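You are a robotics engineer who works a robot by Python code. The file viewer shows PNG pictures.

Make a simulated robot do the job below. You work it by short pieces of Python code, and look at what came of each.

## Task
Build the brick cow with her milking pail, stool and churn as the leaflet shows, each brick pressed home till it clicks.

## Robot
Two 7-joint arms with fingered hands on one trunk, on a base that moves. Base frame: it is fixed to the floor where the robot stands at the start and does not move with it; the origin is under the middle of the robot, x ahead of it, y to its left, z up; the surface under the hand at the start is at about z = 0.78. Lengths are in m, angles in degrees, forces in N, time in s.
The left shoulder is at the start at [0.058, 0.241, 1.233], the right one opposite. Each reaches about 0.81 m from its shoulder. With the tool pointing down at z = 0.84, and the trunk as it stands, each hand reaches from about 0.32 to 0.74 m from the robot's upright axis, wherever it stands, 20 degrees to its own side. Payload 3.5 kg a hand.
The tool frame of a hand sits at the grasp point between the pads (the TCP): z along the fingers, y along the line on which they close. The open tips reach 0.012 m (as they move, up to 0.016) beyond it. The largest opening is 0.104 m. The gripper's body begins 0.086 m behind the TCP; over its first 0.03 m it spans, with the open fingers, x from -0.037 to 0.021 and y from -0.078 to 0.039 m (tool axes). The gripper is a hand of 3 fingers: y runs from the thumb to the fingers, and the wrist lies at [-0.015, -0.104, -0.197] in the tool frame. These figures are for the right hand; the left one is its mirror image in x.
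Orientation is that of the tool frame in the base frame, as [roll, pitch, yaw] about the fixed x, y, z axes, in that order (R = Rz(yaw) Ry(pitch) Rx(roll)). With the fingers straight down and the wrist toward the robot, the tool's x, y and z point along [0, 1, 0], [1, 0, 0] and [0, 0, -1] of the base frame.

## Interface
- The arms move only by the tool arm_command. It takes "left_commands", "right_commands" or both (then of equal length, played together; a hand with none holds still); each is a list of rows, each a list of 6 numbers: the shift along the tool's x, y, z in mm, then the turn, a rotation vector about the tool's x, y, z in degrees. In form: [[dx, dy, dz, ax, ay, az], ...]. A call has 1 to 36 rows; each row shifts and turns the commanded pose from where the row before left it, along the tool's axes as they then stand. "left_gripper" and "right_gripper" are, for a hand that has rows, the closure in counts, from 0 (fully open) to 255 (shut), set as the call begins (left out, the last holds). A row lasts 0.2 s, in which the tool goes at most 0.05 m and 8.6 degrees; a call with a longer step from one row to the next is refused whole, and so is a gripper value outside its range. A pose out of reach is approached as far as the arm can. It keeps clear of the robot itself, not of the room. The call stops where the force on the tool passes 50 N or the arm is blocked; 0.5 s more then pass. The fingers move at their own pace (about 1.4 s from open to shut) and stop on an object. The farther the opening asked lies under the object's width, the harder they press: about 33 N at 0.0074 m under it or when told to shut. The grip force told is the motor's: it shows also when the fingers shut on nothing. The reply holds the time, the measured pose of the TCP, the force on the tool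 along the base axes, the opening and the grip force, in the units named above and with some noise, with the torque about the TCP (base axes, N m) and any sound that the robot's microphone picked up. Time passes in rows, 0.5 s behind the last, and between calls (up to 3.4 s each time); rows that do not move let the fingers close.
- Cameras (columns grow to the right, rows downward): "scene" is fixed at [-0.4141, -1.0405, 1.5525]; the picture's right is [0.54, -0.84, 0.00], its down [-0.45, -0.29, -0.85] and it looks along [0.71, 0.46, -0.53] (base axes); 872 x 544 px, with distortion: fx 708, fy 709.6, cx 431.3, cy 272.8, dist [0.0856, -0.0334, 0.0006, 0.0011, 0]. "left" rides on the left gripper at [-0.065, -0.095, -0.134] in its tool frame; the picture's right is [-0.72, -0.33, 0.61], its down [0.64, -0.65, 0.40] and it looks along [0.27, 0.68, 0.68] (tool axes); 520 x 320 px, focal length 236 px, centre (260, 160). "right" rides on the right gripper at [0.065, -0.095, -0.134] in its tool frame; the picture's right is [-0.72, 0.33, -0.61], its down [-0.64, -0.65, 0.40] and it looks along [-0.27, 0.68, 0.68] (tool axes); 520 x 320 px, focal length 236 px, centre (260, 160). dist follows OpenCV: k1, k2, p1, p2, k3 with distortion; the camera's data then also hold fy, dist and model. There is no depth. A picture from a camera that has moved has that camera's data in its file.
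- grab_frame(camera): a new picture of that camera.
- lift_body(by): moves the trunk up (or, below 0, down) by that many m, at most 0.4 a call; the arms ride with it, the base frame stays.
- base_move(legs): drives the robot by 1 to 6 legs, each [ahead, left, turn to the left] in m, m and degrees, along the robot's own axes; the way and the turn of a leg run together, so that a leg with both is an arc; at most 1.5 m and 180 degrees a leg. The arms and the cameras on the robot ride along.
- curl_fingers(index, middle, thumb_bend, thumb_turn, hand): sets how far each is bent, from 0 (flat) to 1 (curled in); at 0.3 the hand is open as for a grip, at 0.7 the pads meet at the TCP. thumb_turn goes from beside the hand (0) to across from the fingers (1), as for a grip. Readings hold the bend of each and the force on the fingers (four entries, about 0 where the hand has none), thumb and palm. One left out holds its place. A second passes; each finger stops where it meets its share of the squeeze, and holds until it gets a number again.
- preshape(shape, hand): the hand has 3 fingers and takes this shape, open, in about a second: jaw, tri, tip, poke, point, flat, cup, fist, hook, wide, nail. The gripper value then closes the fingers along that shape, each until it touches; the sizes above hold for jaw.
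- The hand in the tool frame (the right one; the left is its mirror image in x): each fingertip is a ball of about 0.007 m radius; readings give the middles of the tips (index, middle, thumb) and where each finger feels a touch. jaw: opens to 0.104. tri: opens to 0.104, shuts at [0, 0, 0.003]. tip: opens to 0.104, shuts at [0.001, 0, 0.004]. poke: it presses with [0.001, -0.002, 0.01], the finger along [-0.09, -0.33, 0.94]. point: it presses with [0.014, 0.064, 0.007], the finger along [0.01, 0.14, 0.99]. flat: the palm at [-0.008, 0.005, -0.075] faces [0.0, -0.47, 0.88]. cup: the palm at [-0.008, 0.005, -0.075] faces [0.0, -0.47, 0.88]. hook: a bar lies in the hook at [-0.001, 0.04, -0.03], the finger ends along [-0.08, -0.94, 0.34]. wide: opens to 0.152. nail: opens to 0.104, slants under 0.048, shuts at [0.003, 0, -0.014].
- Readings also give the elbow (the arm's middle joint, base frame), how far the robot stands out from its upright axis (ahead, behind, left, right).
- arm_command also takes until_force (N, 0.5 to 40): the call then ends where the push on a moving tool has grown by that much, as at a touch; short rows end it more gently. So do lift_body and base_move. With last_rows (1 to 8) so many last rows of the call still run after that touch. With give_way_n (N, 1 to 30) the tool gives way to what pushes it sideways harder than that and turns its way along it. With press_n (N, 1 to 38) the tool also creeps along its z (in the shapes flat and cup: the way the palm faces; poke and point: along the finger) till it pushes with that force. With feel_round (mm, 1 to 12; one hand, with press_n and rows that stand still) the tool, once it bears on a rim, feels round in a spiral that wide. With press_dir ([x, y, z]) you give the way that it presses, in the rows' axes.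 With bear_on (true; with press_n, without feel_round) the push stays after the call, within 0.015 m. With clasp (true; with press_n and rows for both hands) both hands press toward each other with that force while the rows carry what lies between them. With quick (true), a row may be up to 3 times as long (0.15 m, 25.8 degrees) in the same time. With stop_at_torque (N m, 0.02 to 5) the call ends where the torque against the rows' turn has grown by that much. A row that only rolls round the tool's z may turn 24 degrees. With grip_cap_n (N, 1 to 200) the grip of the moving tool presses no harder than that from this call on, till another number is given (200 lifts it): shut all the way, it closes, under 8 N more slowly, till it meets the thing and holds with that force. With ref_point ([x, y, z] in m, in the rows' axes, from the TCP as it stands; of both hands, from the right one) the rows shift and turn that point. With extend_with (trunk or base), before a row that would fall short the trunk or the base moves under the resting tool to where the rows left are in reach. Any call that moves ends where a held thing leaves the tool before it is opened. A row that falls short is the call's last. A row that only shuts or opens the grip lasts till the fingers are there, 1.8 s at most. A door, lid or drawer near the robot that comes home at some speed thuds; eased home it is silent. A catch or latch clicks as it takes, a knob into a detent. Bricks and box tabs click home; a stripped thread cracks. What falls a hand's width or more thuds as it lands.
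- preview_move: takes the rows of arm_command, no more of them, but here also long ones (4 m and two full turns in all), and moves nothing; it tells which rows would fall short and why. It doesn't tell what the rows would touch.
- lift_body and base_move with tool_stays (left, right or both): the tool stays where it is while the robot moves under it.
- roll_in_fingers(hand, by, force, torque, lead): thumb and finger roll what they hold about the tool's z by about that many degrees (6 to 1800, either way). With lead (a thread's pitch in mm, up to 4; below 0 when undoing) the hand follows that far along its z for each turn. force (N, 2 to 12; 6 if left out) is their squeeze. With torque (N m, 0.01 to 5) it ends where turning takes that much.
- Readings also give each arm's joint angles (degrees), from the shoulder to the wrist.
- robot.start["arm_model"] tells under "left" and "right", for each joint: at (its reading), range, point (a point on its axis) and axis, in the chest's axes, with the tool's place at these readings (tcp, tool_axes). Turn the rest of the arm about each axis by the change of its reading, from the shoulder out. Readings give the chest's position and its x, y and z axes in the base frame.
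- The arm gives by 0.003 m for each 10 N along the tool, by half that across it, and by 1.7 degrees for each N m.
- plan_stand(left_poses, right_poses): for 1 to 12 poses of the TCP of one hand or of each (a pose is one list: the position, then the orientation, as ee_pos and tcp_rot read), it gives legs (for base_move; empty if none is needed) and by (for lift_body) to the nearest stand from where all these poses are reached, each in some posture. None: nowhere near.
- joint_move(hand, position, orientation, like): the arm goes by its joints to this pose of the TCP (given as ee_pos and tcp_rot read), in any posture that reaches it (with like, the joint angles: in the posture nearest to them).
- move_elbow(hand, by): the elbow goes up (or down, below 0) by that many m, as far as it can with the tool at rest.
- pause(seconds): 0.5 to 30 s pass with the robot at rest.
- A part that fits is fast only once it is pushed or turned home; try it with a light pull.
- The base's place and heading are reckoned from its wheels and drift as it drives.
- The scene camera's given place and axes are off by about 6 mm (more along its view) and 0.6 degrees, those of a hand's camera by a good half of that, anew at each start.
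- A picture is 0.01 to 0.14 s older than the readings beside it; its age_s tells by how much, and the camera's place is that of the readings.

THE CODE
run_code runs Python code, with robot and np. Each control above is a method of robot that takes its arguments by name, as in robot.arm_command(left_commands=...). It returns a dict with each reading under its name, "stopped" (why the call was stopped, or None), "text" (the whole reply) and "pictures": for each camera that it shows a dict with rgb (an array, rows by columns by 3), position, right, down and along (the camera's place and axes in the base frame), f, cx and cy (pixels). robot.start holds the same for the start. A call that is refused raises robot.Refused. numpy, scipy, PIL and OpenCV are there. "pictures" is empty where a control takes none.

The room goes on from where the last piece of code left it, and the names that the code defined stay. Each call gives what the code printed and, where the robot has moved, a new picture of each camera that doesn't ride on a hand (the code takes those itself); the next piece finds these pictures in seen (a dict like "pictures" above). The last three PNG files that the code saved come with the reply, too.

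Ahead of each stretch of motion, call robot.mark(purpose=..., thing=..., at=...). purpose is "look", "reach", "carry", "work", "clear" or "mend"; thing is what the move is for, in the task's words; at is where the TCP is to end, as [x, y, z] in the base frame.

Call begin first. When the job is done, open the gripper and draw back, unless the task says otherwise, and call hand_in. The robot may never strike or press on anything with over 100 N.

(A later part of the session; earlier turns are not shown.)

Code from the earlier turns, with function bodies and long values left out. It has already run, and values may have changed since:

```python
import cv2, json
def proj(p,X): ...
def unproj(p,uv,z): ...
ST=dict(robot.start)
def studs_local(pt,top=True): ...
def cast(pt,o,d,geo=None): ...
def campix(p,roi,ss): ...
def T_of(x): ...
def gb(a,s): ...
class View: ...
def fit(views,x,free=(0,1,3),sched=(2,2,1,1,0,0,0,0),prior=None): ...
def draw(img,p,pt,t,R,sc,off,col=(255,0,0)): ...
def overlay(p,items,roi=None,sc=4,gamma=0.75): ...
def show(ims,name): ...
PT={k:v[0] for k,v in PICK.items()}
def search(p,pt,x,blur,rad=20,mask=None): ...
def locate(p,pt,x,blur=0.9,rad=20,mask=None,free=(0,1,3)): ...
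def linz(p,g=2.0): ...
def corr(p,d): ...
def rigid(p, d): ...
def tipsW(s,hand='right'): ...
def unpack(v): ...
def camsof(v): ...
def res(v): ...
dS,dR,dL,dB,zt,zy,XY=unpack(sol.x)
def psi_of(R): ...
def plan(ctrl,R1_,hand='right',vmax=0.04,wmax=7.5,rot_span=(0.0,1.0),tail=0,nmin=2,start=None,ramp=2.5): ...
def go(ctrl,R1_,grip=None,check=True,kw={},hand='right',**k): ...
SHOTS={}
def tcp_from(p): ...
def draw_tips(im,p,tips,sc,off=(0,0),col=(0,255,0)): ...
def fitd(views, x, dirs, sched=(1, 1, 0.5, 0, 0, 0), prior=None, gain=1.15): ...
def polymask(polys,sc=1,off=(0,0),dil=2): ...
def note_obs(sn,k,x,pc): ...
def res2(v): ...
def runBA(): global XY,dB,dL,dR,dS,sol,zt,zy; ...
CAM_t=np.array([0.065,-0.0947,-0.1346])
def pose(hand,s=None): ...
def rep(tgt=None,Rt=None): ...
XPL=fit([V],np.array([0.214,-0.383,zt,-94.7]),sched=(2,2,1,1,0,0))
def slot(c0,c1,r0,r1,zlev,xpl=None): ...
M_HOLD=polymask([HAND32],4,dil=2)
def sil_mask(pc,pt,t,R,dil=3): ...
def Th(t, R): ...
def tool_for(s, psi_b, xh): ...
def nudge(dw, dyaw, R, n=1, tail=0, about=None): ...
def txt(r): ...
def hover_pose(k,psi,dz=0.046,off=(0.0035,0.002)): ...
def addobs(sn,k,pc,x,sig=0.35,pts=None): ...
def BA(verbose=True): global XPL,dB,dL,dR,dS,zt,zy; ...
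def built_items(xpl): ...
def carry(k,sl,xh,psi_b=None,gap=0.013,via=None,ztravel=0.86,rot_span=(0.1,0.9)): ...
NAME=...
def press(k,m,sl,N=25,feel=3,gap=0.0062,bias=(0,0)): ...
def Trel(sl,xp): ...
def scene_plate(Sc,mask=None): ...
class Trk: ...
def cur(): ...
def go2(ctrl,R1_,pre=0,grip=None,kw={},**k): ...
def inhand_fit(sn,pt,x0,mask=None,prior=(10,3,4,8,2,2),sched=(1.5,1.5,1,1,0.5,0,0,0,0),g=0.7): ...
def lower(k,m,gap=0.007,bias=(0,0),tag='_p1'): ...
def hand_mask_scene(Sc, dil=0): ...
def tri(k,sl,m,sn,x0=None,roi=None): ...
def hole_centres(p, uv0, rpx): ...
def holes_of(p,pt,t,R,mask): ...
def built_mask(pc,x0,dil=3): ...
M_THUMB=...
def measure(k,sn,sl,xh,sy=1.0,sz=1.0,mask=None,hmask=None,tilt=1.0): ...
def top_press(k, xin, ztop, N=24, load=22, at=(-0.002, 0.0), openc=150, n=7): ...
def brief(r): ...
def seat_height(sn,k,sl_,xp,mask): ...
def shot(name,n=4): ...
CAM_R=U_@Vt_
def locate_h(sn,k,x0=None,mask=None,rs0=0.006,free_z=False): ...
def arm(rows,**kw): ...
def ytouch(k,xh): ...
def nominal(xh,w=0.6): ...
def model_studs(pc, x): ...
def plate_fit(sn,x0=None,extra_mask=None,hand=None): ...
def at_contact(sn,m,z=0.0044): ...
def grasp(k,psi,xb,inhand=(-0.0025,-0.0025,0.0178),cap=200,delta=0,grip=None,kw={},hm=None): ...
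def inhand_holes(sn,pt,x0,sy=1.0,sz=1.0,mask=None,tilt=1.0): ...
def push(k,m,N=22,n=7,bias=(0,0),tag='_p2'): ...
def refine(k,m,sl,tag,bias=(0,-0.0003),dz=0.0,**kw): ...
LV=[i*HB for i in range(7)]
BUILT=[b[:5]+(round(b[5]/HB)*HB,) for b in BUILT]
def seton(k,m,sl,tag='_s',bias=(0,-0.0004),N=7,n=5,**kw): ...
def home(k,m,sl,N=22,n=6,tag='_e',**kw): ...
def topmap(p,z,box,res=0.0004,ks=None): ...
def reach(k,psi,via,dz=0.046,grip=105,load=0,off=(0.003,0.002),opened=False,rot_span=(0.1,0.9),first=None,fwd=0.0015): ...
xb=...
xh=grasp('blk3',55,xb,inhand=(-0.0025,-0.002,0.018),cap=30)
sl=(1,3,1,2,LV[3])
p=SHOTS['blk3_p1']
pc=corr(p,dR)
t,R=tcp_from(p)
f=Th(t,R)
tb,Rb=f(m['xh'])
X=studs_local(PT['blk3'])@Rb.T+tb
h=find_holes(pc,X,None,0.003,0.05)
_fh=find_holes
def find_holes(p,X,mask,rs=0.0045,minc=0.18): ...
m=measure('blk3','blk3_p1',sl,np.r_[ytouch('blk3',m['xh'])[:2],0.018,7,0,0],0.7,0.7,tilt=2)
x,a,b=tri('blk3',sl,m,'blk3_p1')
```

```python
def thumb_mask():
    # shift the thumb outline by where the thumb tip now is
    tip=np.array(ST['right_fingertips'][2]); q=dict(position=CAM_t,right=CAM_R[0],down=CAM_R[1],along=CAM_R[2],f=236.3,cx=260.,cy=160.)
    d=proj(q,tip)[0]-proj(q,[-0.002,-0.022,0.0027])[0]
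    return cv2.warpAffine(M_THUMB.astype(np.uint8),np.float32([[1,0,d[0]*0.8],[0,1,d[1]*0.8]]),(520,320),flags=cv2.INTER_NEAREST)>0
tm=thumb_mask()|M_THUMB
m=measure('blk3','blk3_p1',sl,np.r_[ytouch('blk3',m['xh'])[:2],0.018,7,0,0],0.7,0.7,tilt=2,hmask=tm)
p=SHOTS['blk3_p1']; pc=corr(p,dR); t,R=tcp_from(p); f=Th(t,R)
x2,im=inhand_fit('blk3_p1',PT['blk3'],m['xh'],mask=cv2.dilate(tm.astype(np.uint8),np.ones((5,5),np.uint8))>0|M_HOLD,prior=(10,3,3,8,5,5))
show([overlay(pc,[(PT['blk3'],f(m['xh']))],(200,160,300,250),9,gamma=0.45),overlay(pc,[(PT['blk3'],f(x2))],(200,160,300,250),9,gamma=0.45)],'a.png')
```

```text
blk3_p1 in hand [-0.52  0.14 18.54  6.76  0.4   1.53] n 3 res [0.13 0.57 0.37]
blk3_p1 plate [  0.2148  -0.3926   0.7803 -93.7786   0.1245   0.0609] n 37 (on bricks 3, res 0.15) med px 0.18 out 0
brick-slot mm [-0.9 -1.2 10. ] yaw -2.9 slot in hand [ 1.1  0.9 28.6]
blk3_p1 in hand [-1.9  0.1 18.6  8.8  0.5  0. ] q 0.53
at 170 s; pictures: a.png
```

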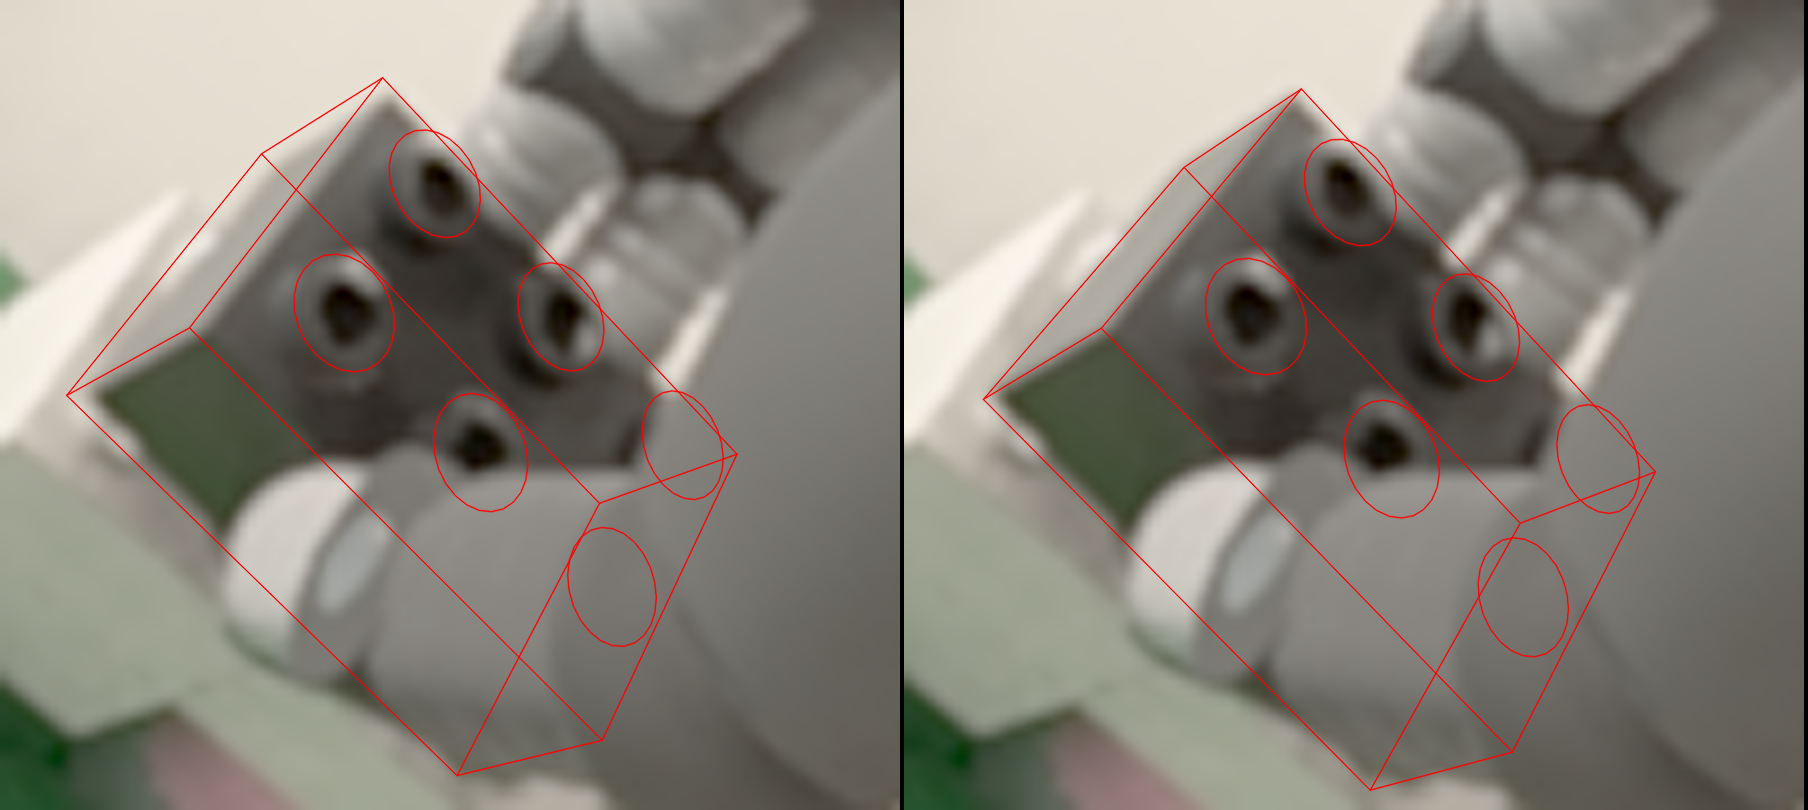

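```python
m['d']=np.array([-0.0012,-0.0014,0.010]); m['dy']=-3.9; m['xh'][3]=7.8
m=seton('blk3',m,sl,bias=(0,-0.0003),n=6,tilt=2,hmask=tm)
x,a,b=tri('blk3',sl,m,'blk3_s'); show([m['im'],b],'a.png')
```

```text
t 171.4 stop: None heard: None F [-0.2, 0.3, 6.5] w 0.0228 gf 30.2 q [-48.7, 22.6, 61.8, 113.1, 63.4, -55.5, -13.1]
  touch [[4.0, 15.7, 3.1], [-9.6, 14.5, 2.8], [1.3, -15.5, 2.3]] ff [21.9, 8.4, 0.0, 0.0, 30.6, 0.1]
blk3_s in hand [-2.42  0.57 18.65  4.27  0.06  1.42] n 4 res [0.33 0.24 0.63 0.12]
blk3_s plate [  0.214   -0.3932   0.7816 -93.7289   0.0838   0.022 ] n 35 (on bricks 5, res 0.11) med px 0.18 out 1
brick-slot mm [ 1.8 -1.7  3.3] yaw 3.7 slot in hand [-0.2 -1.1 22. ]
  if on stud tops: [ 1.3 -1.4  4. ]  if sunk to 2.3: [ 2.6 -2.2  2.3]
scene plate [  0.2132  -0.3937   0.7807 -94.0936] 0.77
tri (plate axes: x right, y away) [ 2.6  0.3  4.4  3.  -1.9  0.4] 0.76 0.69
at 171 s; pictures: scene, a.png
```

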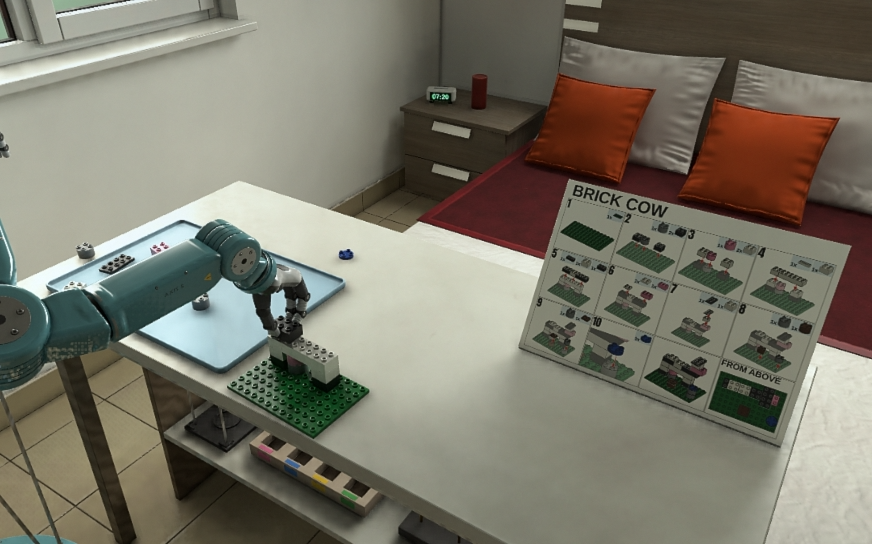

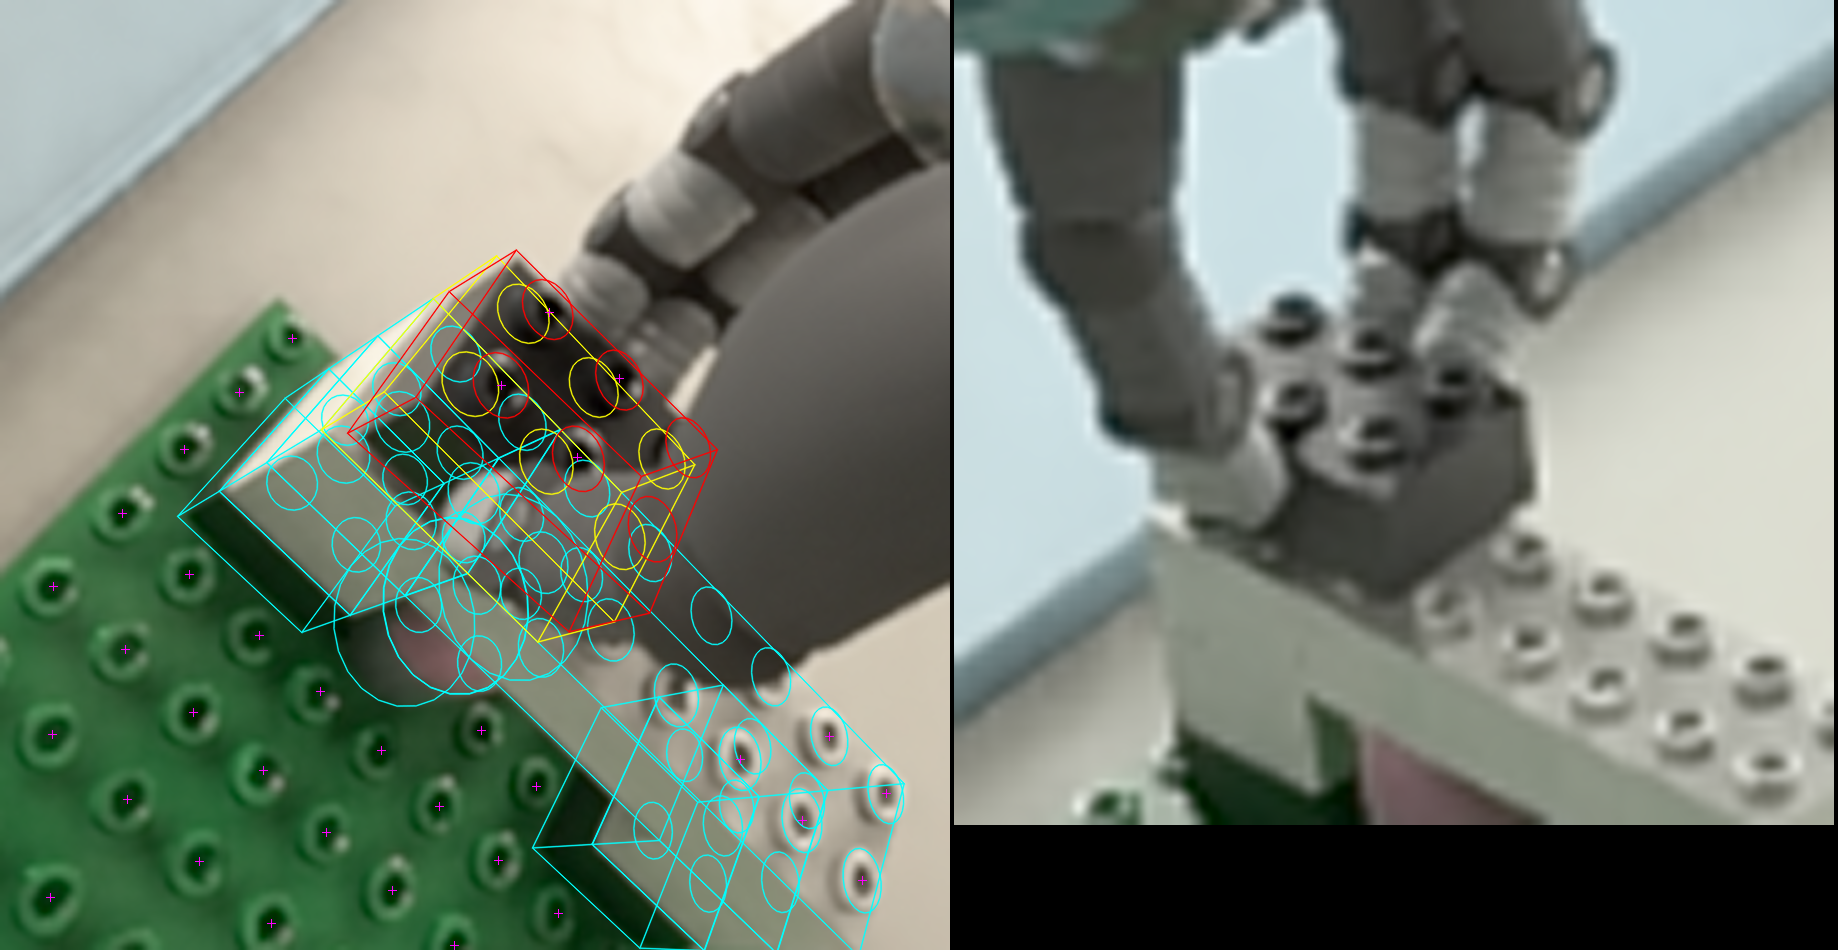

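```python
m['d']=np.array([0.0009,-0.0020,0.004]); m['dy']=3.4
m=seton('blk3',m,sl,tag='_s2',bias=(0,-0.0002),N=4.5,n=5,tilt=2,hmask=tm)
x,a,b=tri('blk3',sl,m,'blk3_s2'); show([m['im'],b],'a.png')
```

```text
t 172.6 stop: None heard: None F [0.5, -0.6, 4.1] w 0.0228 gf 30.0 q [-48.0, 21.5, 61.6, 115.1, 59.2, -56.3, -8.0]
  touch [[7.8, 15.4, 4.4], [-10.2, 16.2, 3.3], [-1.7, -15.2, 3.6]] ff [18.8, 10.7, 0.0, 0.0, 28.8, 0.0]
blk3_s2 in hand [-3.29  0.65 18.55 -3.61  0.05 -0.3 ] n 3 res [0.07 0.07 0.03]
blk3_s2 plate [  0.2127  -0.3915   0.781  -93.304    0.3086   0.0007] n 35 (on bricks 5, res 0.14) med px 0.2 out 2
brick-slot mm [ 2.3 -2.9  3.5] yaw 7.7 slot in hand [-0.4 -1.7 22. ]
  if on stud tops: [ 2.  -2.7  4. ]  if sunk to 2.3: [ 3.2 -3.5  2.3]
scene plate [  0.2122  -0.3925   0.7807 -93.6103] 0.76
tri (plate axes: x right, y away) [ 3.3  1.7  3.9  7.2 -1.7  0.1] 0.66 0.8
at 173 s; pictures: scene, a.png
```

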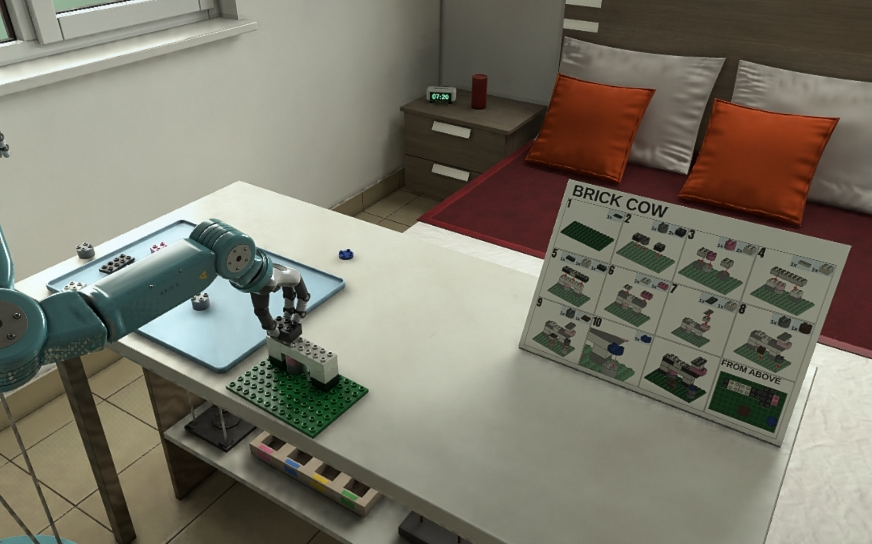

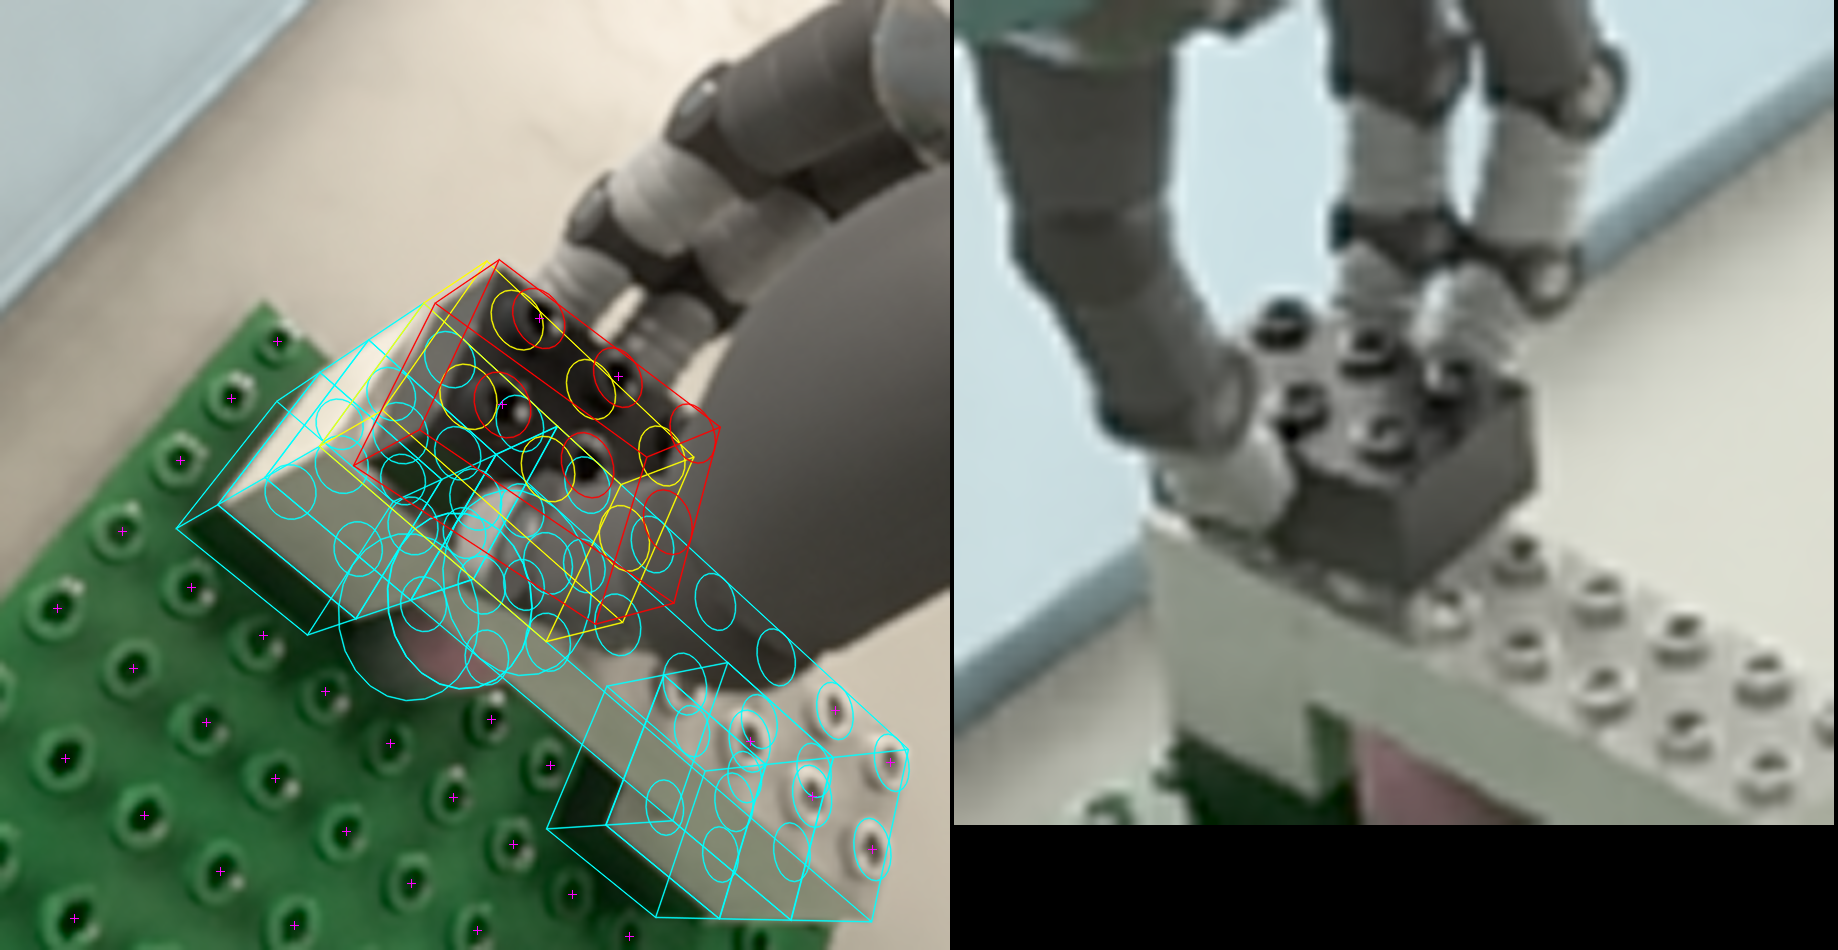

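```python
XPL[[0,1,3]]=m['xp'][[0,1,3]]
robot.mark(purpose='mend',thing=NAME['blk3'],at=[0.25,-0.336,0.866])
r=arm([[0,0,-6,0,0,0]]+nudge([-0.0018,0.0022,0.001],-5,m['R'],about=m['xh'][:3])+[[0]*6]*2,grip_cap_n=15); brief(r)
shot('blk3_p2',8); m=measure('blk3','blk3_p2',sl,ytouch('blk3',m['xh']),0.7,0.5,tilt=2,hmask=thumb_mask())
x,a,b=tri('blk3',sl,m,'blk3_p2'); show([m['im'],a],'a.png')
```

```text
t 173.8 stop: None heard: None F [-0.7, 0.6, 0.4] w 0.0246 gf 15.6 q [-46.7, 19.8, 61.8, 118.1, 53.4, -58.4, -0.6]
  touch [[5.2, 16.2, 4.4], [-10.3, 14.8, 4.0], [0.0, -16.7, 2.2]] ff [11.6, 3.5, 0.1, 0.0, 15.1, 0.0]
blk3_p2 in hand [-2.33 -0.   18.68  1.19  0.21  2.23] n 4 res [0.29 0.23 0.57 0.09]
blk3_p2 plate [  0.2134  -0.3921   0.7808 -93.2341   0.0866   0.015 ] n 35 (on bricks 3, res 0.43) med px 0.22 out 2
brick-slot mm [0.1 0.6 7.9] yaw -2.4 slot in hand [-2.4 -0.1 26.5]
scene plate [  0.212   -0.3922   0.7807 -93.5201] 0.77
tri (plate axes: x right, y away) [ 0.3 -0.8  8.  -3.5 -1.2  1.9] 0.81 0.79
at 174 s; pictures: scene, a.png
```

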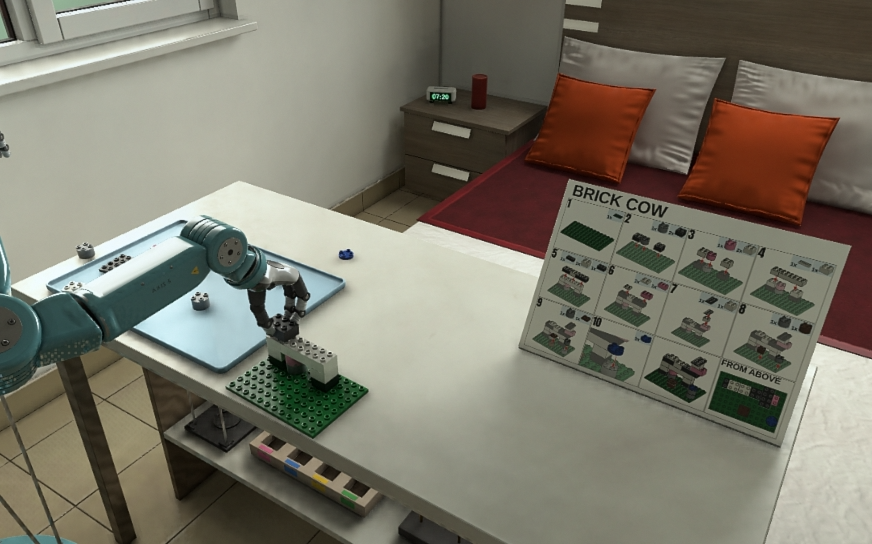

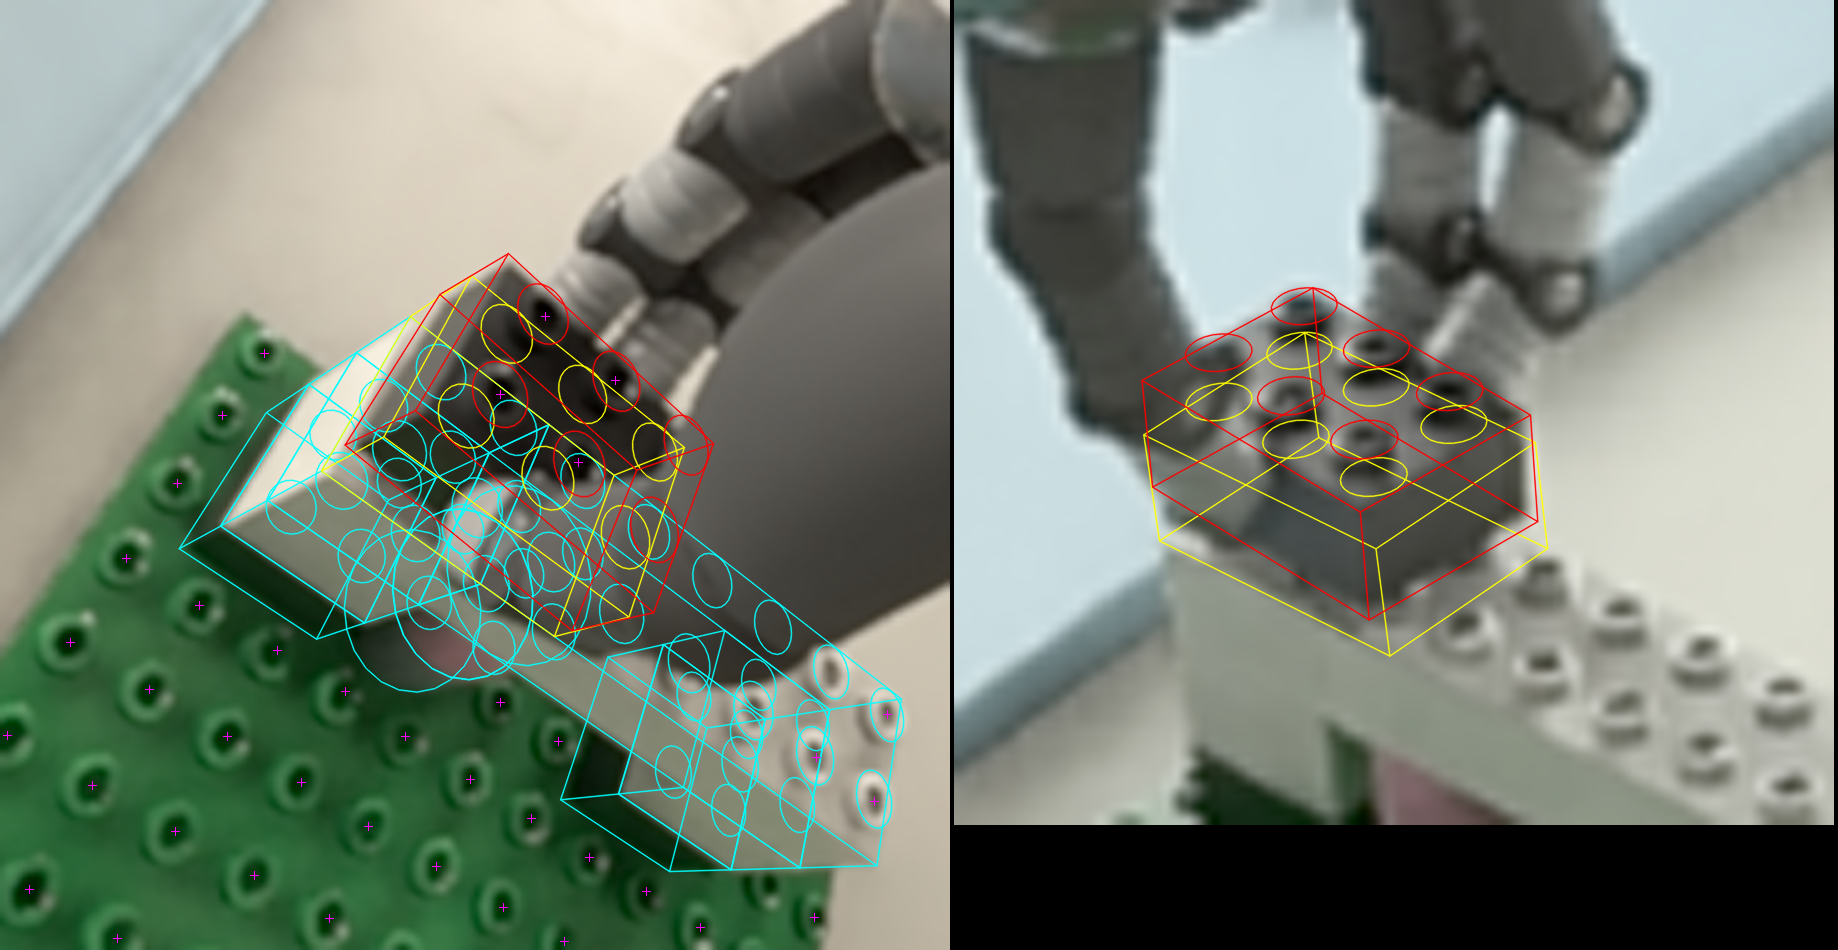

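```python
import inspect
print(m)
print(XPL, BUILT)
print(cur())
```

```text
{'xh': array([-0.0023, -0.    ,  0.0187,  1.1868,  0.212 ,  2.2314]), 'xp': array([  0.2134,  -0.3921,   0.7808, -93.2341,   0.0866,   0.015 ]), 'd': array([0.0001, 0.0006, 0.0079]), 'dy': np.float64(-2.441709043718731), 'R': array([[ 0.0783,  0.9969,  0.0041],
       [ 0.9969, -0.0783, -0.0026],
       [-0.0023,  0.0042, -1.    ]]), 'im': array([[[183, 197, 197],
        [183, 197, 197],
        [183, 197, 197],
        ...,
        [212, 205, 195],
        [213, 206, 196],
        [213, 206, 196]],

       [[183, 197, 197],
        [183, 197, 197],
        [183, 197, 197],
        ...,
        [212, 205, 195],
        [213, 205, 196],
        [213, 206, 196]],

       [[183, 197, 197],
        [183, 197, 197],
        [183, 197, 197],
        ...,
        [211, 204, 194],
        [212, 205, 195],
        [212, 205, 195]],

       ...,

       [[ 40, 100,  53],
        [ 40, 100,  53],
        [ 40, 100,  53],
        ...,
        [189, 179, 162],
        [189, 179, 162],
        [189, 179, 162]],

       [[ 41, 100,  54],
        [ 41, 100,  54],
        [ 40, 100,  53],
        ...,
        [188, 179, 162],
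        [189, 179, 162],
        [189, 179, 162]],

       [[ 41, 100,  54],
        [ 41, 100,  54],
        [ 40, 100,  53],
        ...,
        [188, 179, 162],
        [189, 179, 162],
        [189, 179, 162]]], shape=(950, 950, 3), dtype=uint8), 't': array([ 0.2486, -0.3355,  0.87  ])}
[  0.2127  -0.3915   0.7807 -93.304 ] [('blkB', 7, 8, 1, 2, 0.0), ('g1', 3, 4, 1, 2, 0.0), ('blkA', 1, 2, 1, 2, 0.0), ('wRight', 7, 8, 1, 2, 0.0193), ('wNear', 1, 2, 1, 2, 0.0193), ('pinkR', 3, 4, 1, 2, 0.0193), ('w6', 3, 8, 1, 2, 0.0386), ('wFar', 1, 2, 1, 2, 0.0386)]
(array([ 0.2486, -0.3355,  0.87  ]), array([[ 0.0783,  0.9969,  0.0041],
       [ 0.9969, -0.0783, -0.0026],
       [-0.0023,  0.0042, -1.    ]]))
at 174 s; pictures: none, as the robot has not moved
```

```python
m['d']=np.array([-0.0003,0.0002,0.0079]); m['dy']=-2.9
m=seton('blk3',m,sl,tag='_s1',tilt=2,hmask=thumb_mask()); show(m['im'],'a.png')
```

```text
t 175.0 stop: None heard: None F [-1.3, -0.1, 6.9] w 0.0258 gf 15.2 q [-47.4, 20.6, 61.2, 116.1, 56.8, -56.5, -5.1]
  touch [[6.1, 15.6, 3.4], [-9.5, 15.0, 4.4], [0.5, -16.2, 3.4]] ff [11.8, 3.7, 0.0, 0.0, 16.7, 0.1]
blk3_s1 in hand [-2.47  0.37 18.58  1.37  0.03 -0.36] n 4 res [0.16 0.06 0.19 0.03]
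blk3_s1 plate [  0.213   -0.3911   0.7812 -93.1285   0.0487  -0.0556] n 34 (on bricks 3, res 0.13) med px 0.22 out 0
brick-slot mm [ 1.1 -0.4  2.2] yaw 0.4 slot in hand [-2.2 -0.7 20.8]
  if on stud tops: [-0.2  0.5  4. ]  if sunk to 2.3: [ 1.  -0.4  2.3]
at 175 s; pictures: scene, a.png
```

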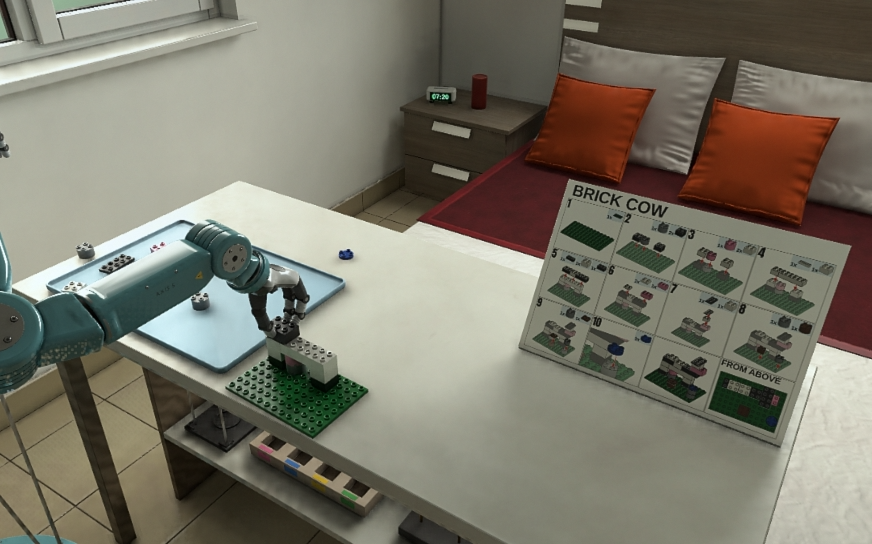

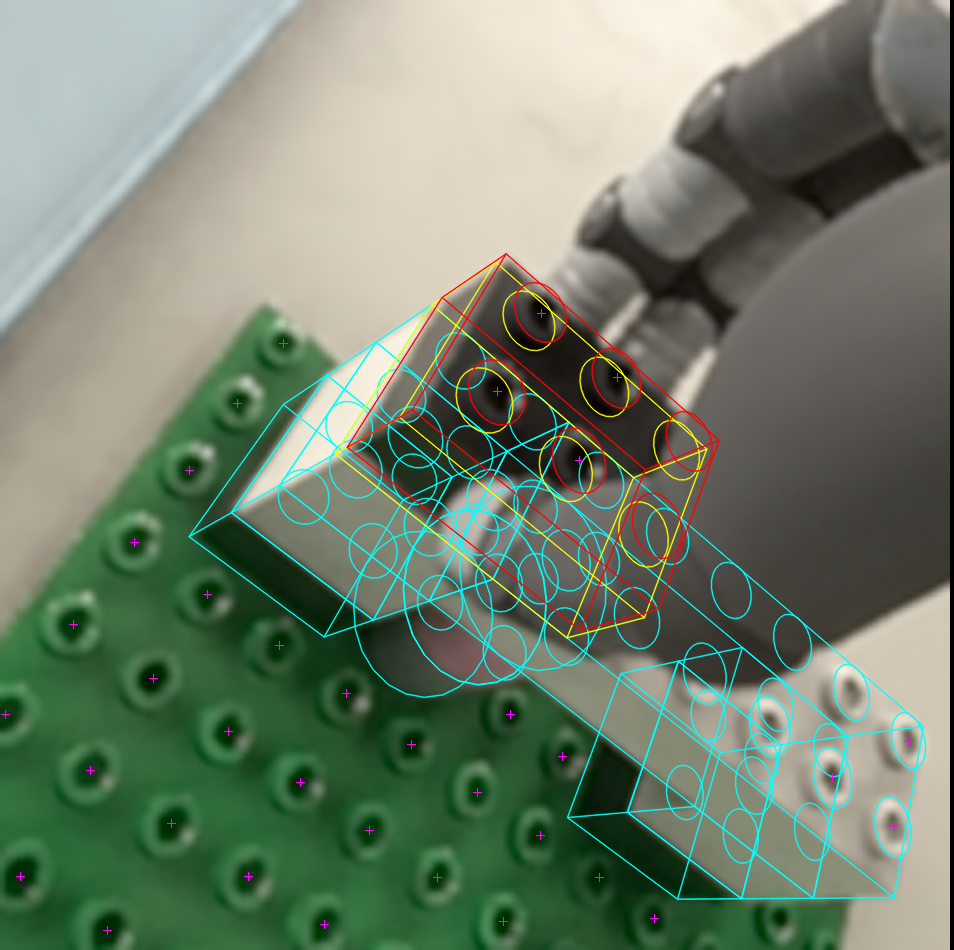

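```python
r=arm([[0]*6]*7,press_n=26,right_gripper=255,grip_cap_n=200); brief(r); print(r.get('right_mean force'))
shot('blk3_e',4); m2=measure('blk3','blk3_e',sl,m['xh'],1.5,1.0,tilt=2,hmask=thumb_mask()); show(m2['im'],'a.png')
```

```text
t 176.6 stop: None heard: click F [-4.9, -0.1, 27.2] w 0.0227 gf 32.5 q [-46.9, 20.4, 60.3, 115.2, 56.3, -55.4, -5.8]
  touch [[3.4, 14.2, 3.8], [-10.2, 15.2, 2.7], [0.0, -16.1, 2.0]] ff [22.1, 11.0, 0.0, 0.1, 38.2, 0.1]
[-3.3, 1.06, 19.96]
blk3_e in hand [-3.84  1.27 18.65  1.8  -0.34 -0.04] n 4 res [0.04 0.2  0.13 0.13]
blk3_e plate [  0.2128  -0.3917   0.7811 -93.1745   0.0848  -0.106 ] n 35 (on bricks 5, res 0.26) med px 0.24 out 2
brick-slot mm [ 2.5 -1.1 -2.7] yaw 0.1 slot in hand [-2.8 -1.2 15.9]
at 177 s; pictures: scene, a.png
```

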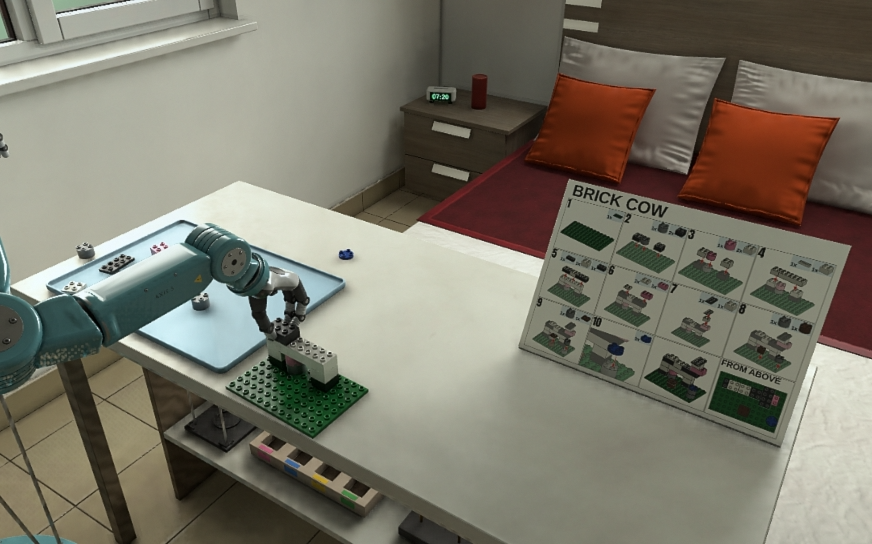

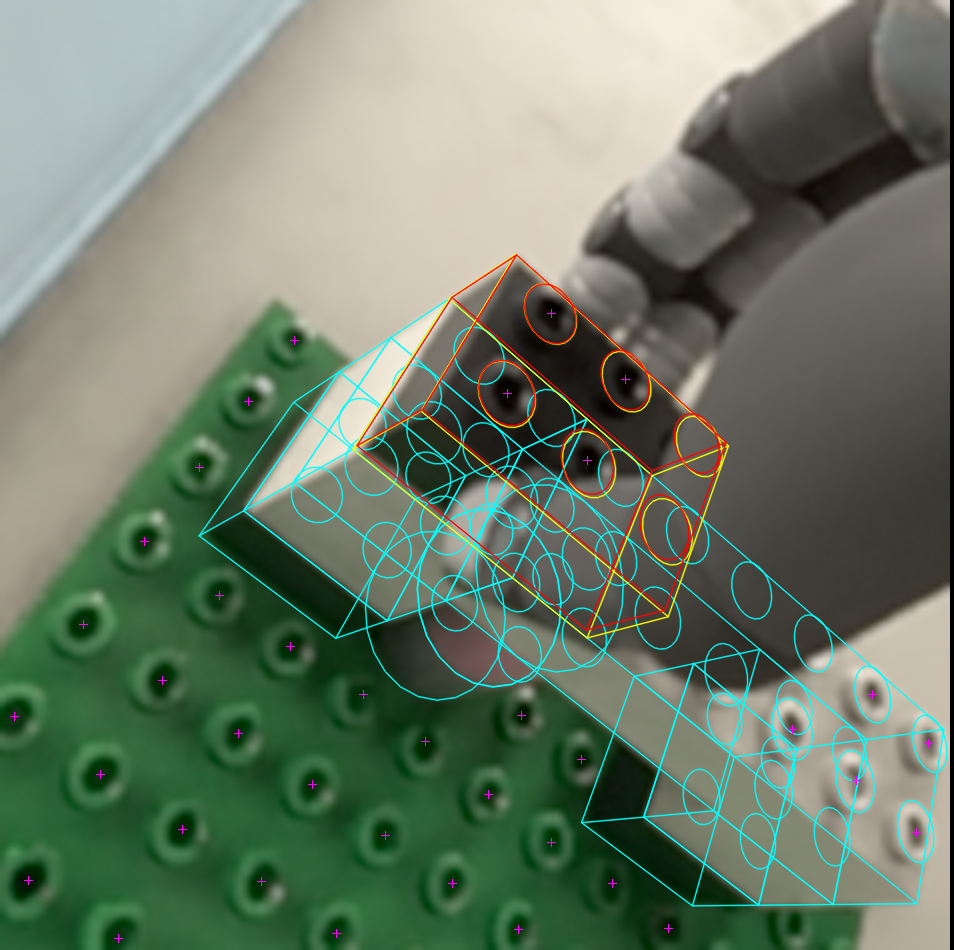

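```python
BUILT.append(('blk3',)+sl); XPL=np.array([0.2128,-0.3915,0.7807,-93.2])
k='wHid'
xb=reach(k,89,[(0.262,-0.28,0.935),(0.228,-0.07,0.91)],load=26,first=0.045)
xr=locate_h(k+'_h','brR')
pc=corr(SHOTS[k+'_h'],dR)
show(overlay(pc,[(PT[k],xb),(PT['brR'],xr)],(0,0,520,320),3),'b.png')
```

```text
t 177.7 stop: None heard: None F [0.7, -0.4, -0.2] w 0.0469 gf 0.1 q [-47.7, 20.9, 61.6, 116.4, 57.0, -57.0, -4.7]
  rows 18 dev [[2.7, -0.4, -1.5], [1.6, -1.0, -1.9]]
t 181.7 stop: None heard: None F [-0.8, 0.6, 0.2] w 0.0595 gf 0.0 q [-27.0, 51.2, 8.8, 130.4, 69.1, -60.2, -39.4]
tcp [ 0.1994 -0.0017  0.8484] psi 89.07 tilt [ 0.15 -0.13] err mm [ 1.8 -0.6 -1.4] rot err [-0.13 -0.15  0.07]
wHid_h wHid [ 0.2017 -0.003   0.7856 -0.6163] d [1.2 0.1 0.  0.2] n 3 res [0.13 0.1  0.18]
wHid_h wHid [ 0.201  -0.0041  0.7876 -0.6152] d [ 0.5 -1.   2.   0.2] n 3 res [0.01 0.02 0.02]
wHid_h brR [ 0.1928  0.0496  0.7856 -1.5885] d [ 0.9 -1.4  0.  -0.6] n 3 res [0.48 0.79 0.29]
at 182 s; pictures: scene, a.png, b.png
```

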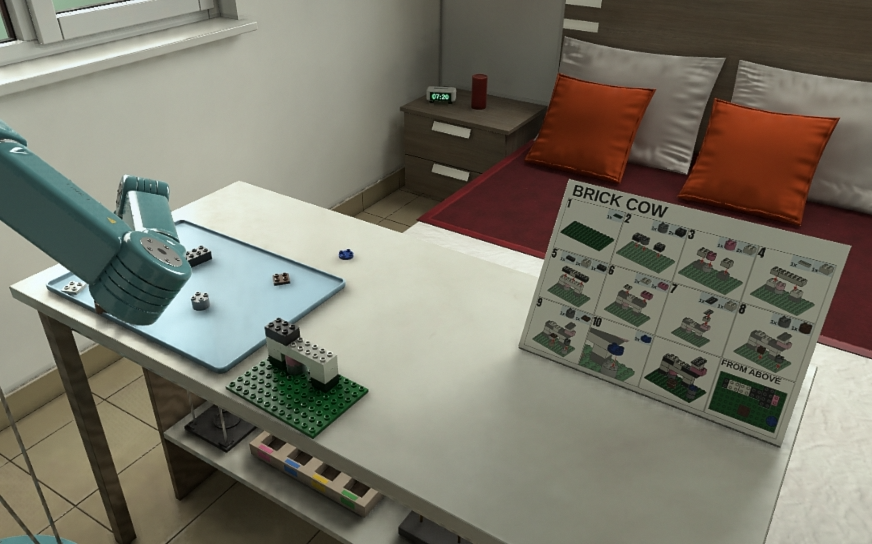

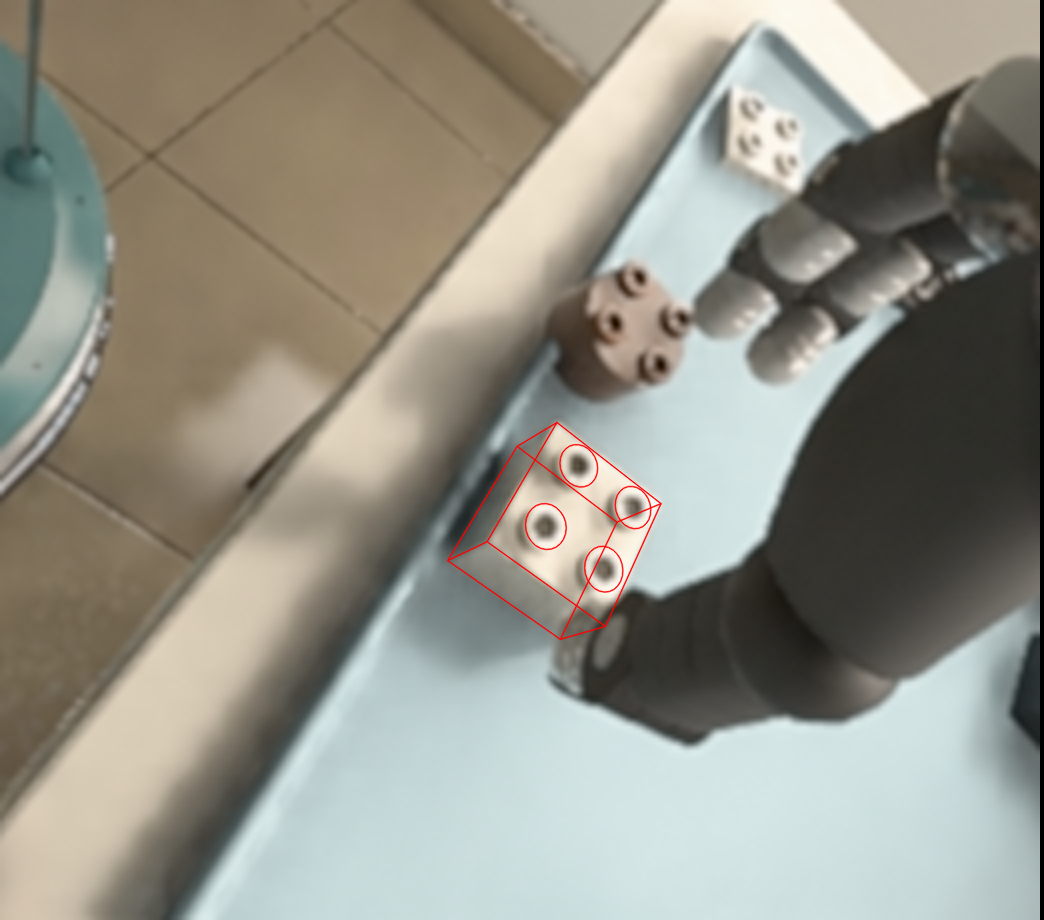

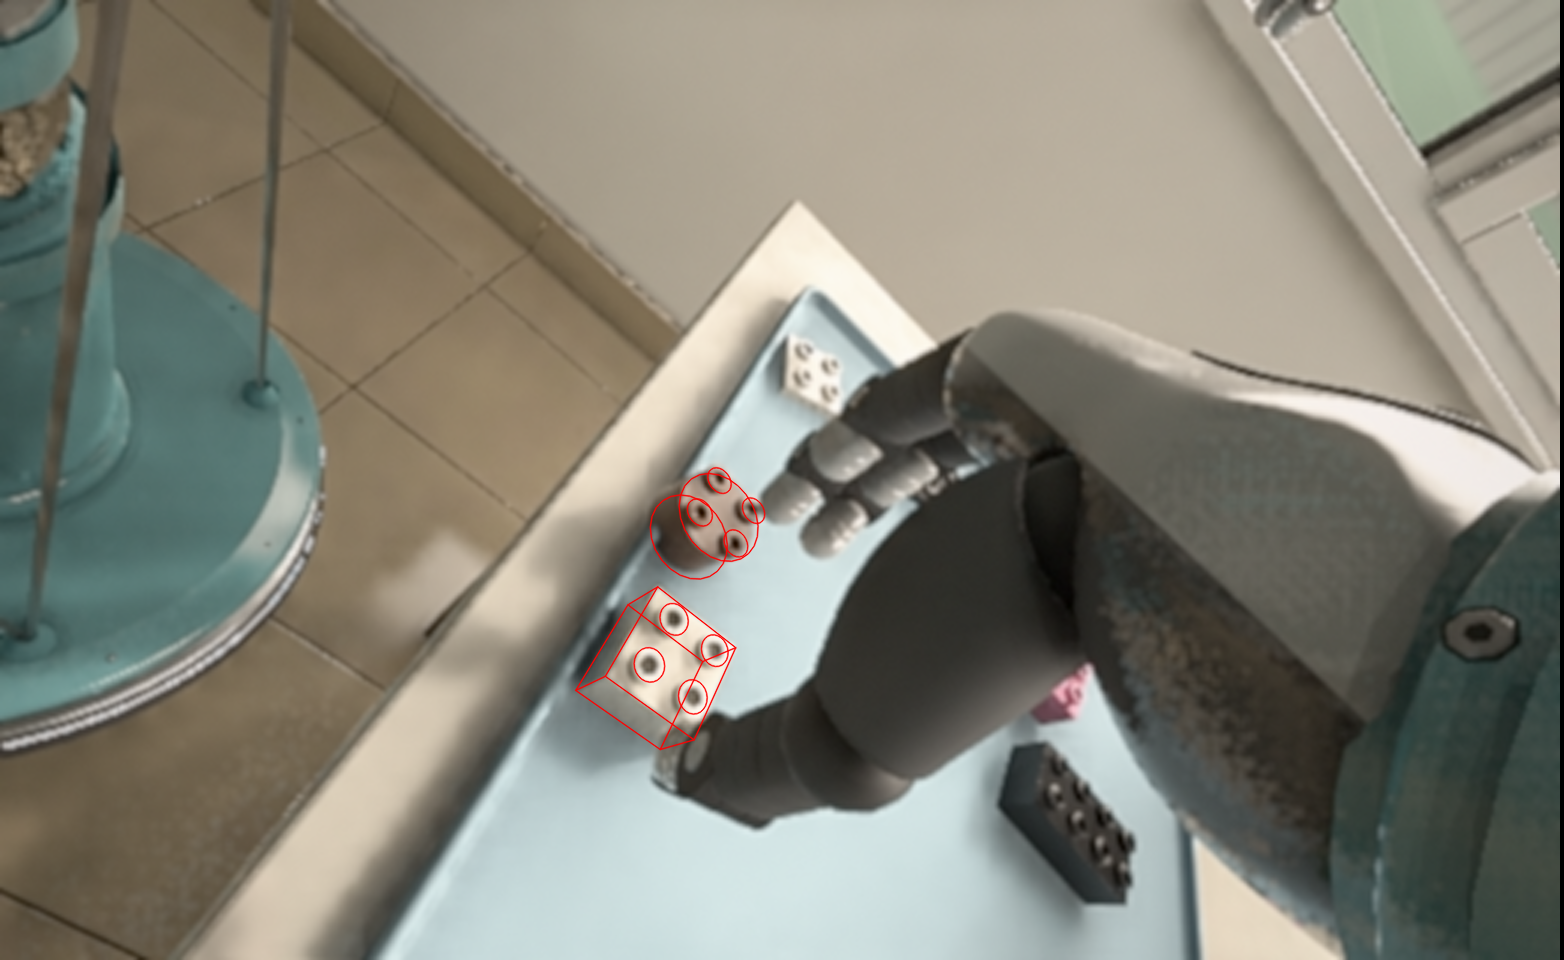

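```python
xb=np.array([0.2015,-0.0033,0.7856,-0.6])
xh=grasp(k,89,xb,inhand=(-0.003,-0.0003,0.0178),cap=15,grip=151)
show([overlay(corr(SHOTS[k+'_g0'],dR),[],(140,100,330,310),5,gamma=0.7),grasp.im],'a.png')
```

```text
rows 5 dev [[1.7, 1.1, 0.3], [0.2, 2.0, 1.4]]
t 183.2 stop: None heard: None F [0.4, -0.4, -0.5] w 0.0412 gf 0.1 q [-25.0, 48.3, 2.4, 123.6, 66.7, -56.0, -44.9]
tcp [ 0.199  -0.0022  0.8038] psi 89.25 tilt [ 0.07 -0.05] err mm [0.5 0.8 0.4] rot err [-0.05 -0.07 -0.15]
t 184.4 stop: None heard: None F [0.4, 0.4, -0.1] w 0.0295 gf 15.1 q [-25.0, 48.3, 2.4, 123.6, 66.6, -56.1, -44.8]
  touch [[6.3, 14.8, 2.8], [-11.3, 14.2, 3.8], [-0.8, -18.1, 3.0]] ff [3.3, 2.9, 0.0, 0.0, 6.2, 0.0]
  expected in-hand y,z -2.2 18.5 dev [[1.4, 0.2, 0.0], [-0.4, 1.0, 1.3]]
wHid_g1 in hand [-2.96 -1.43 18.13  1.41  0.18 -0.02] n 3 res [0.05 0.02 0.05]
at 184 s; pictures: scene, a.png
```

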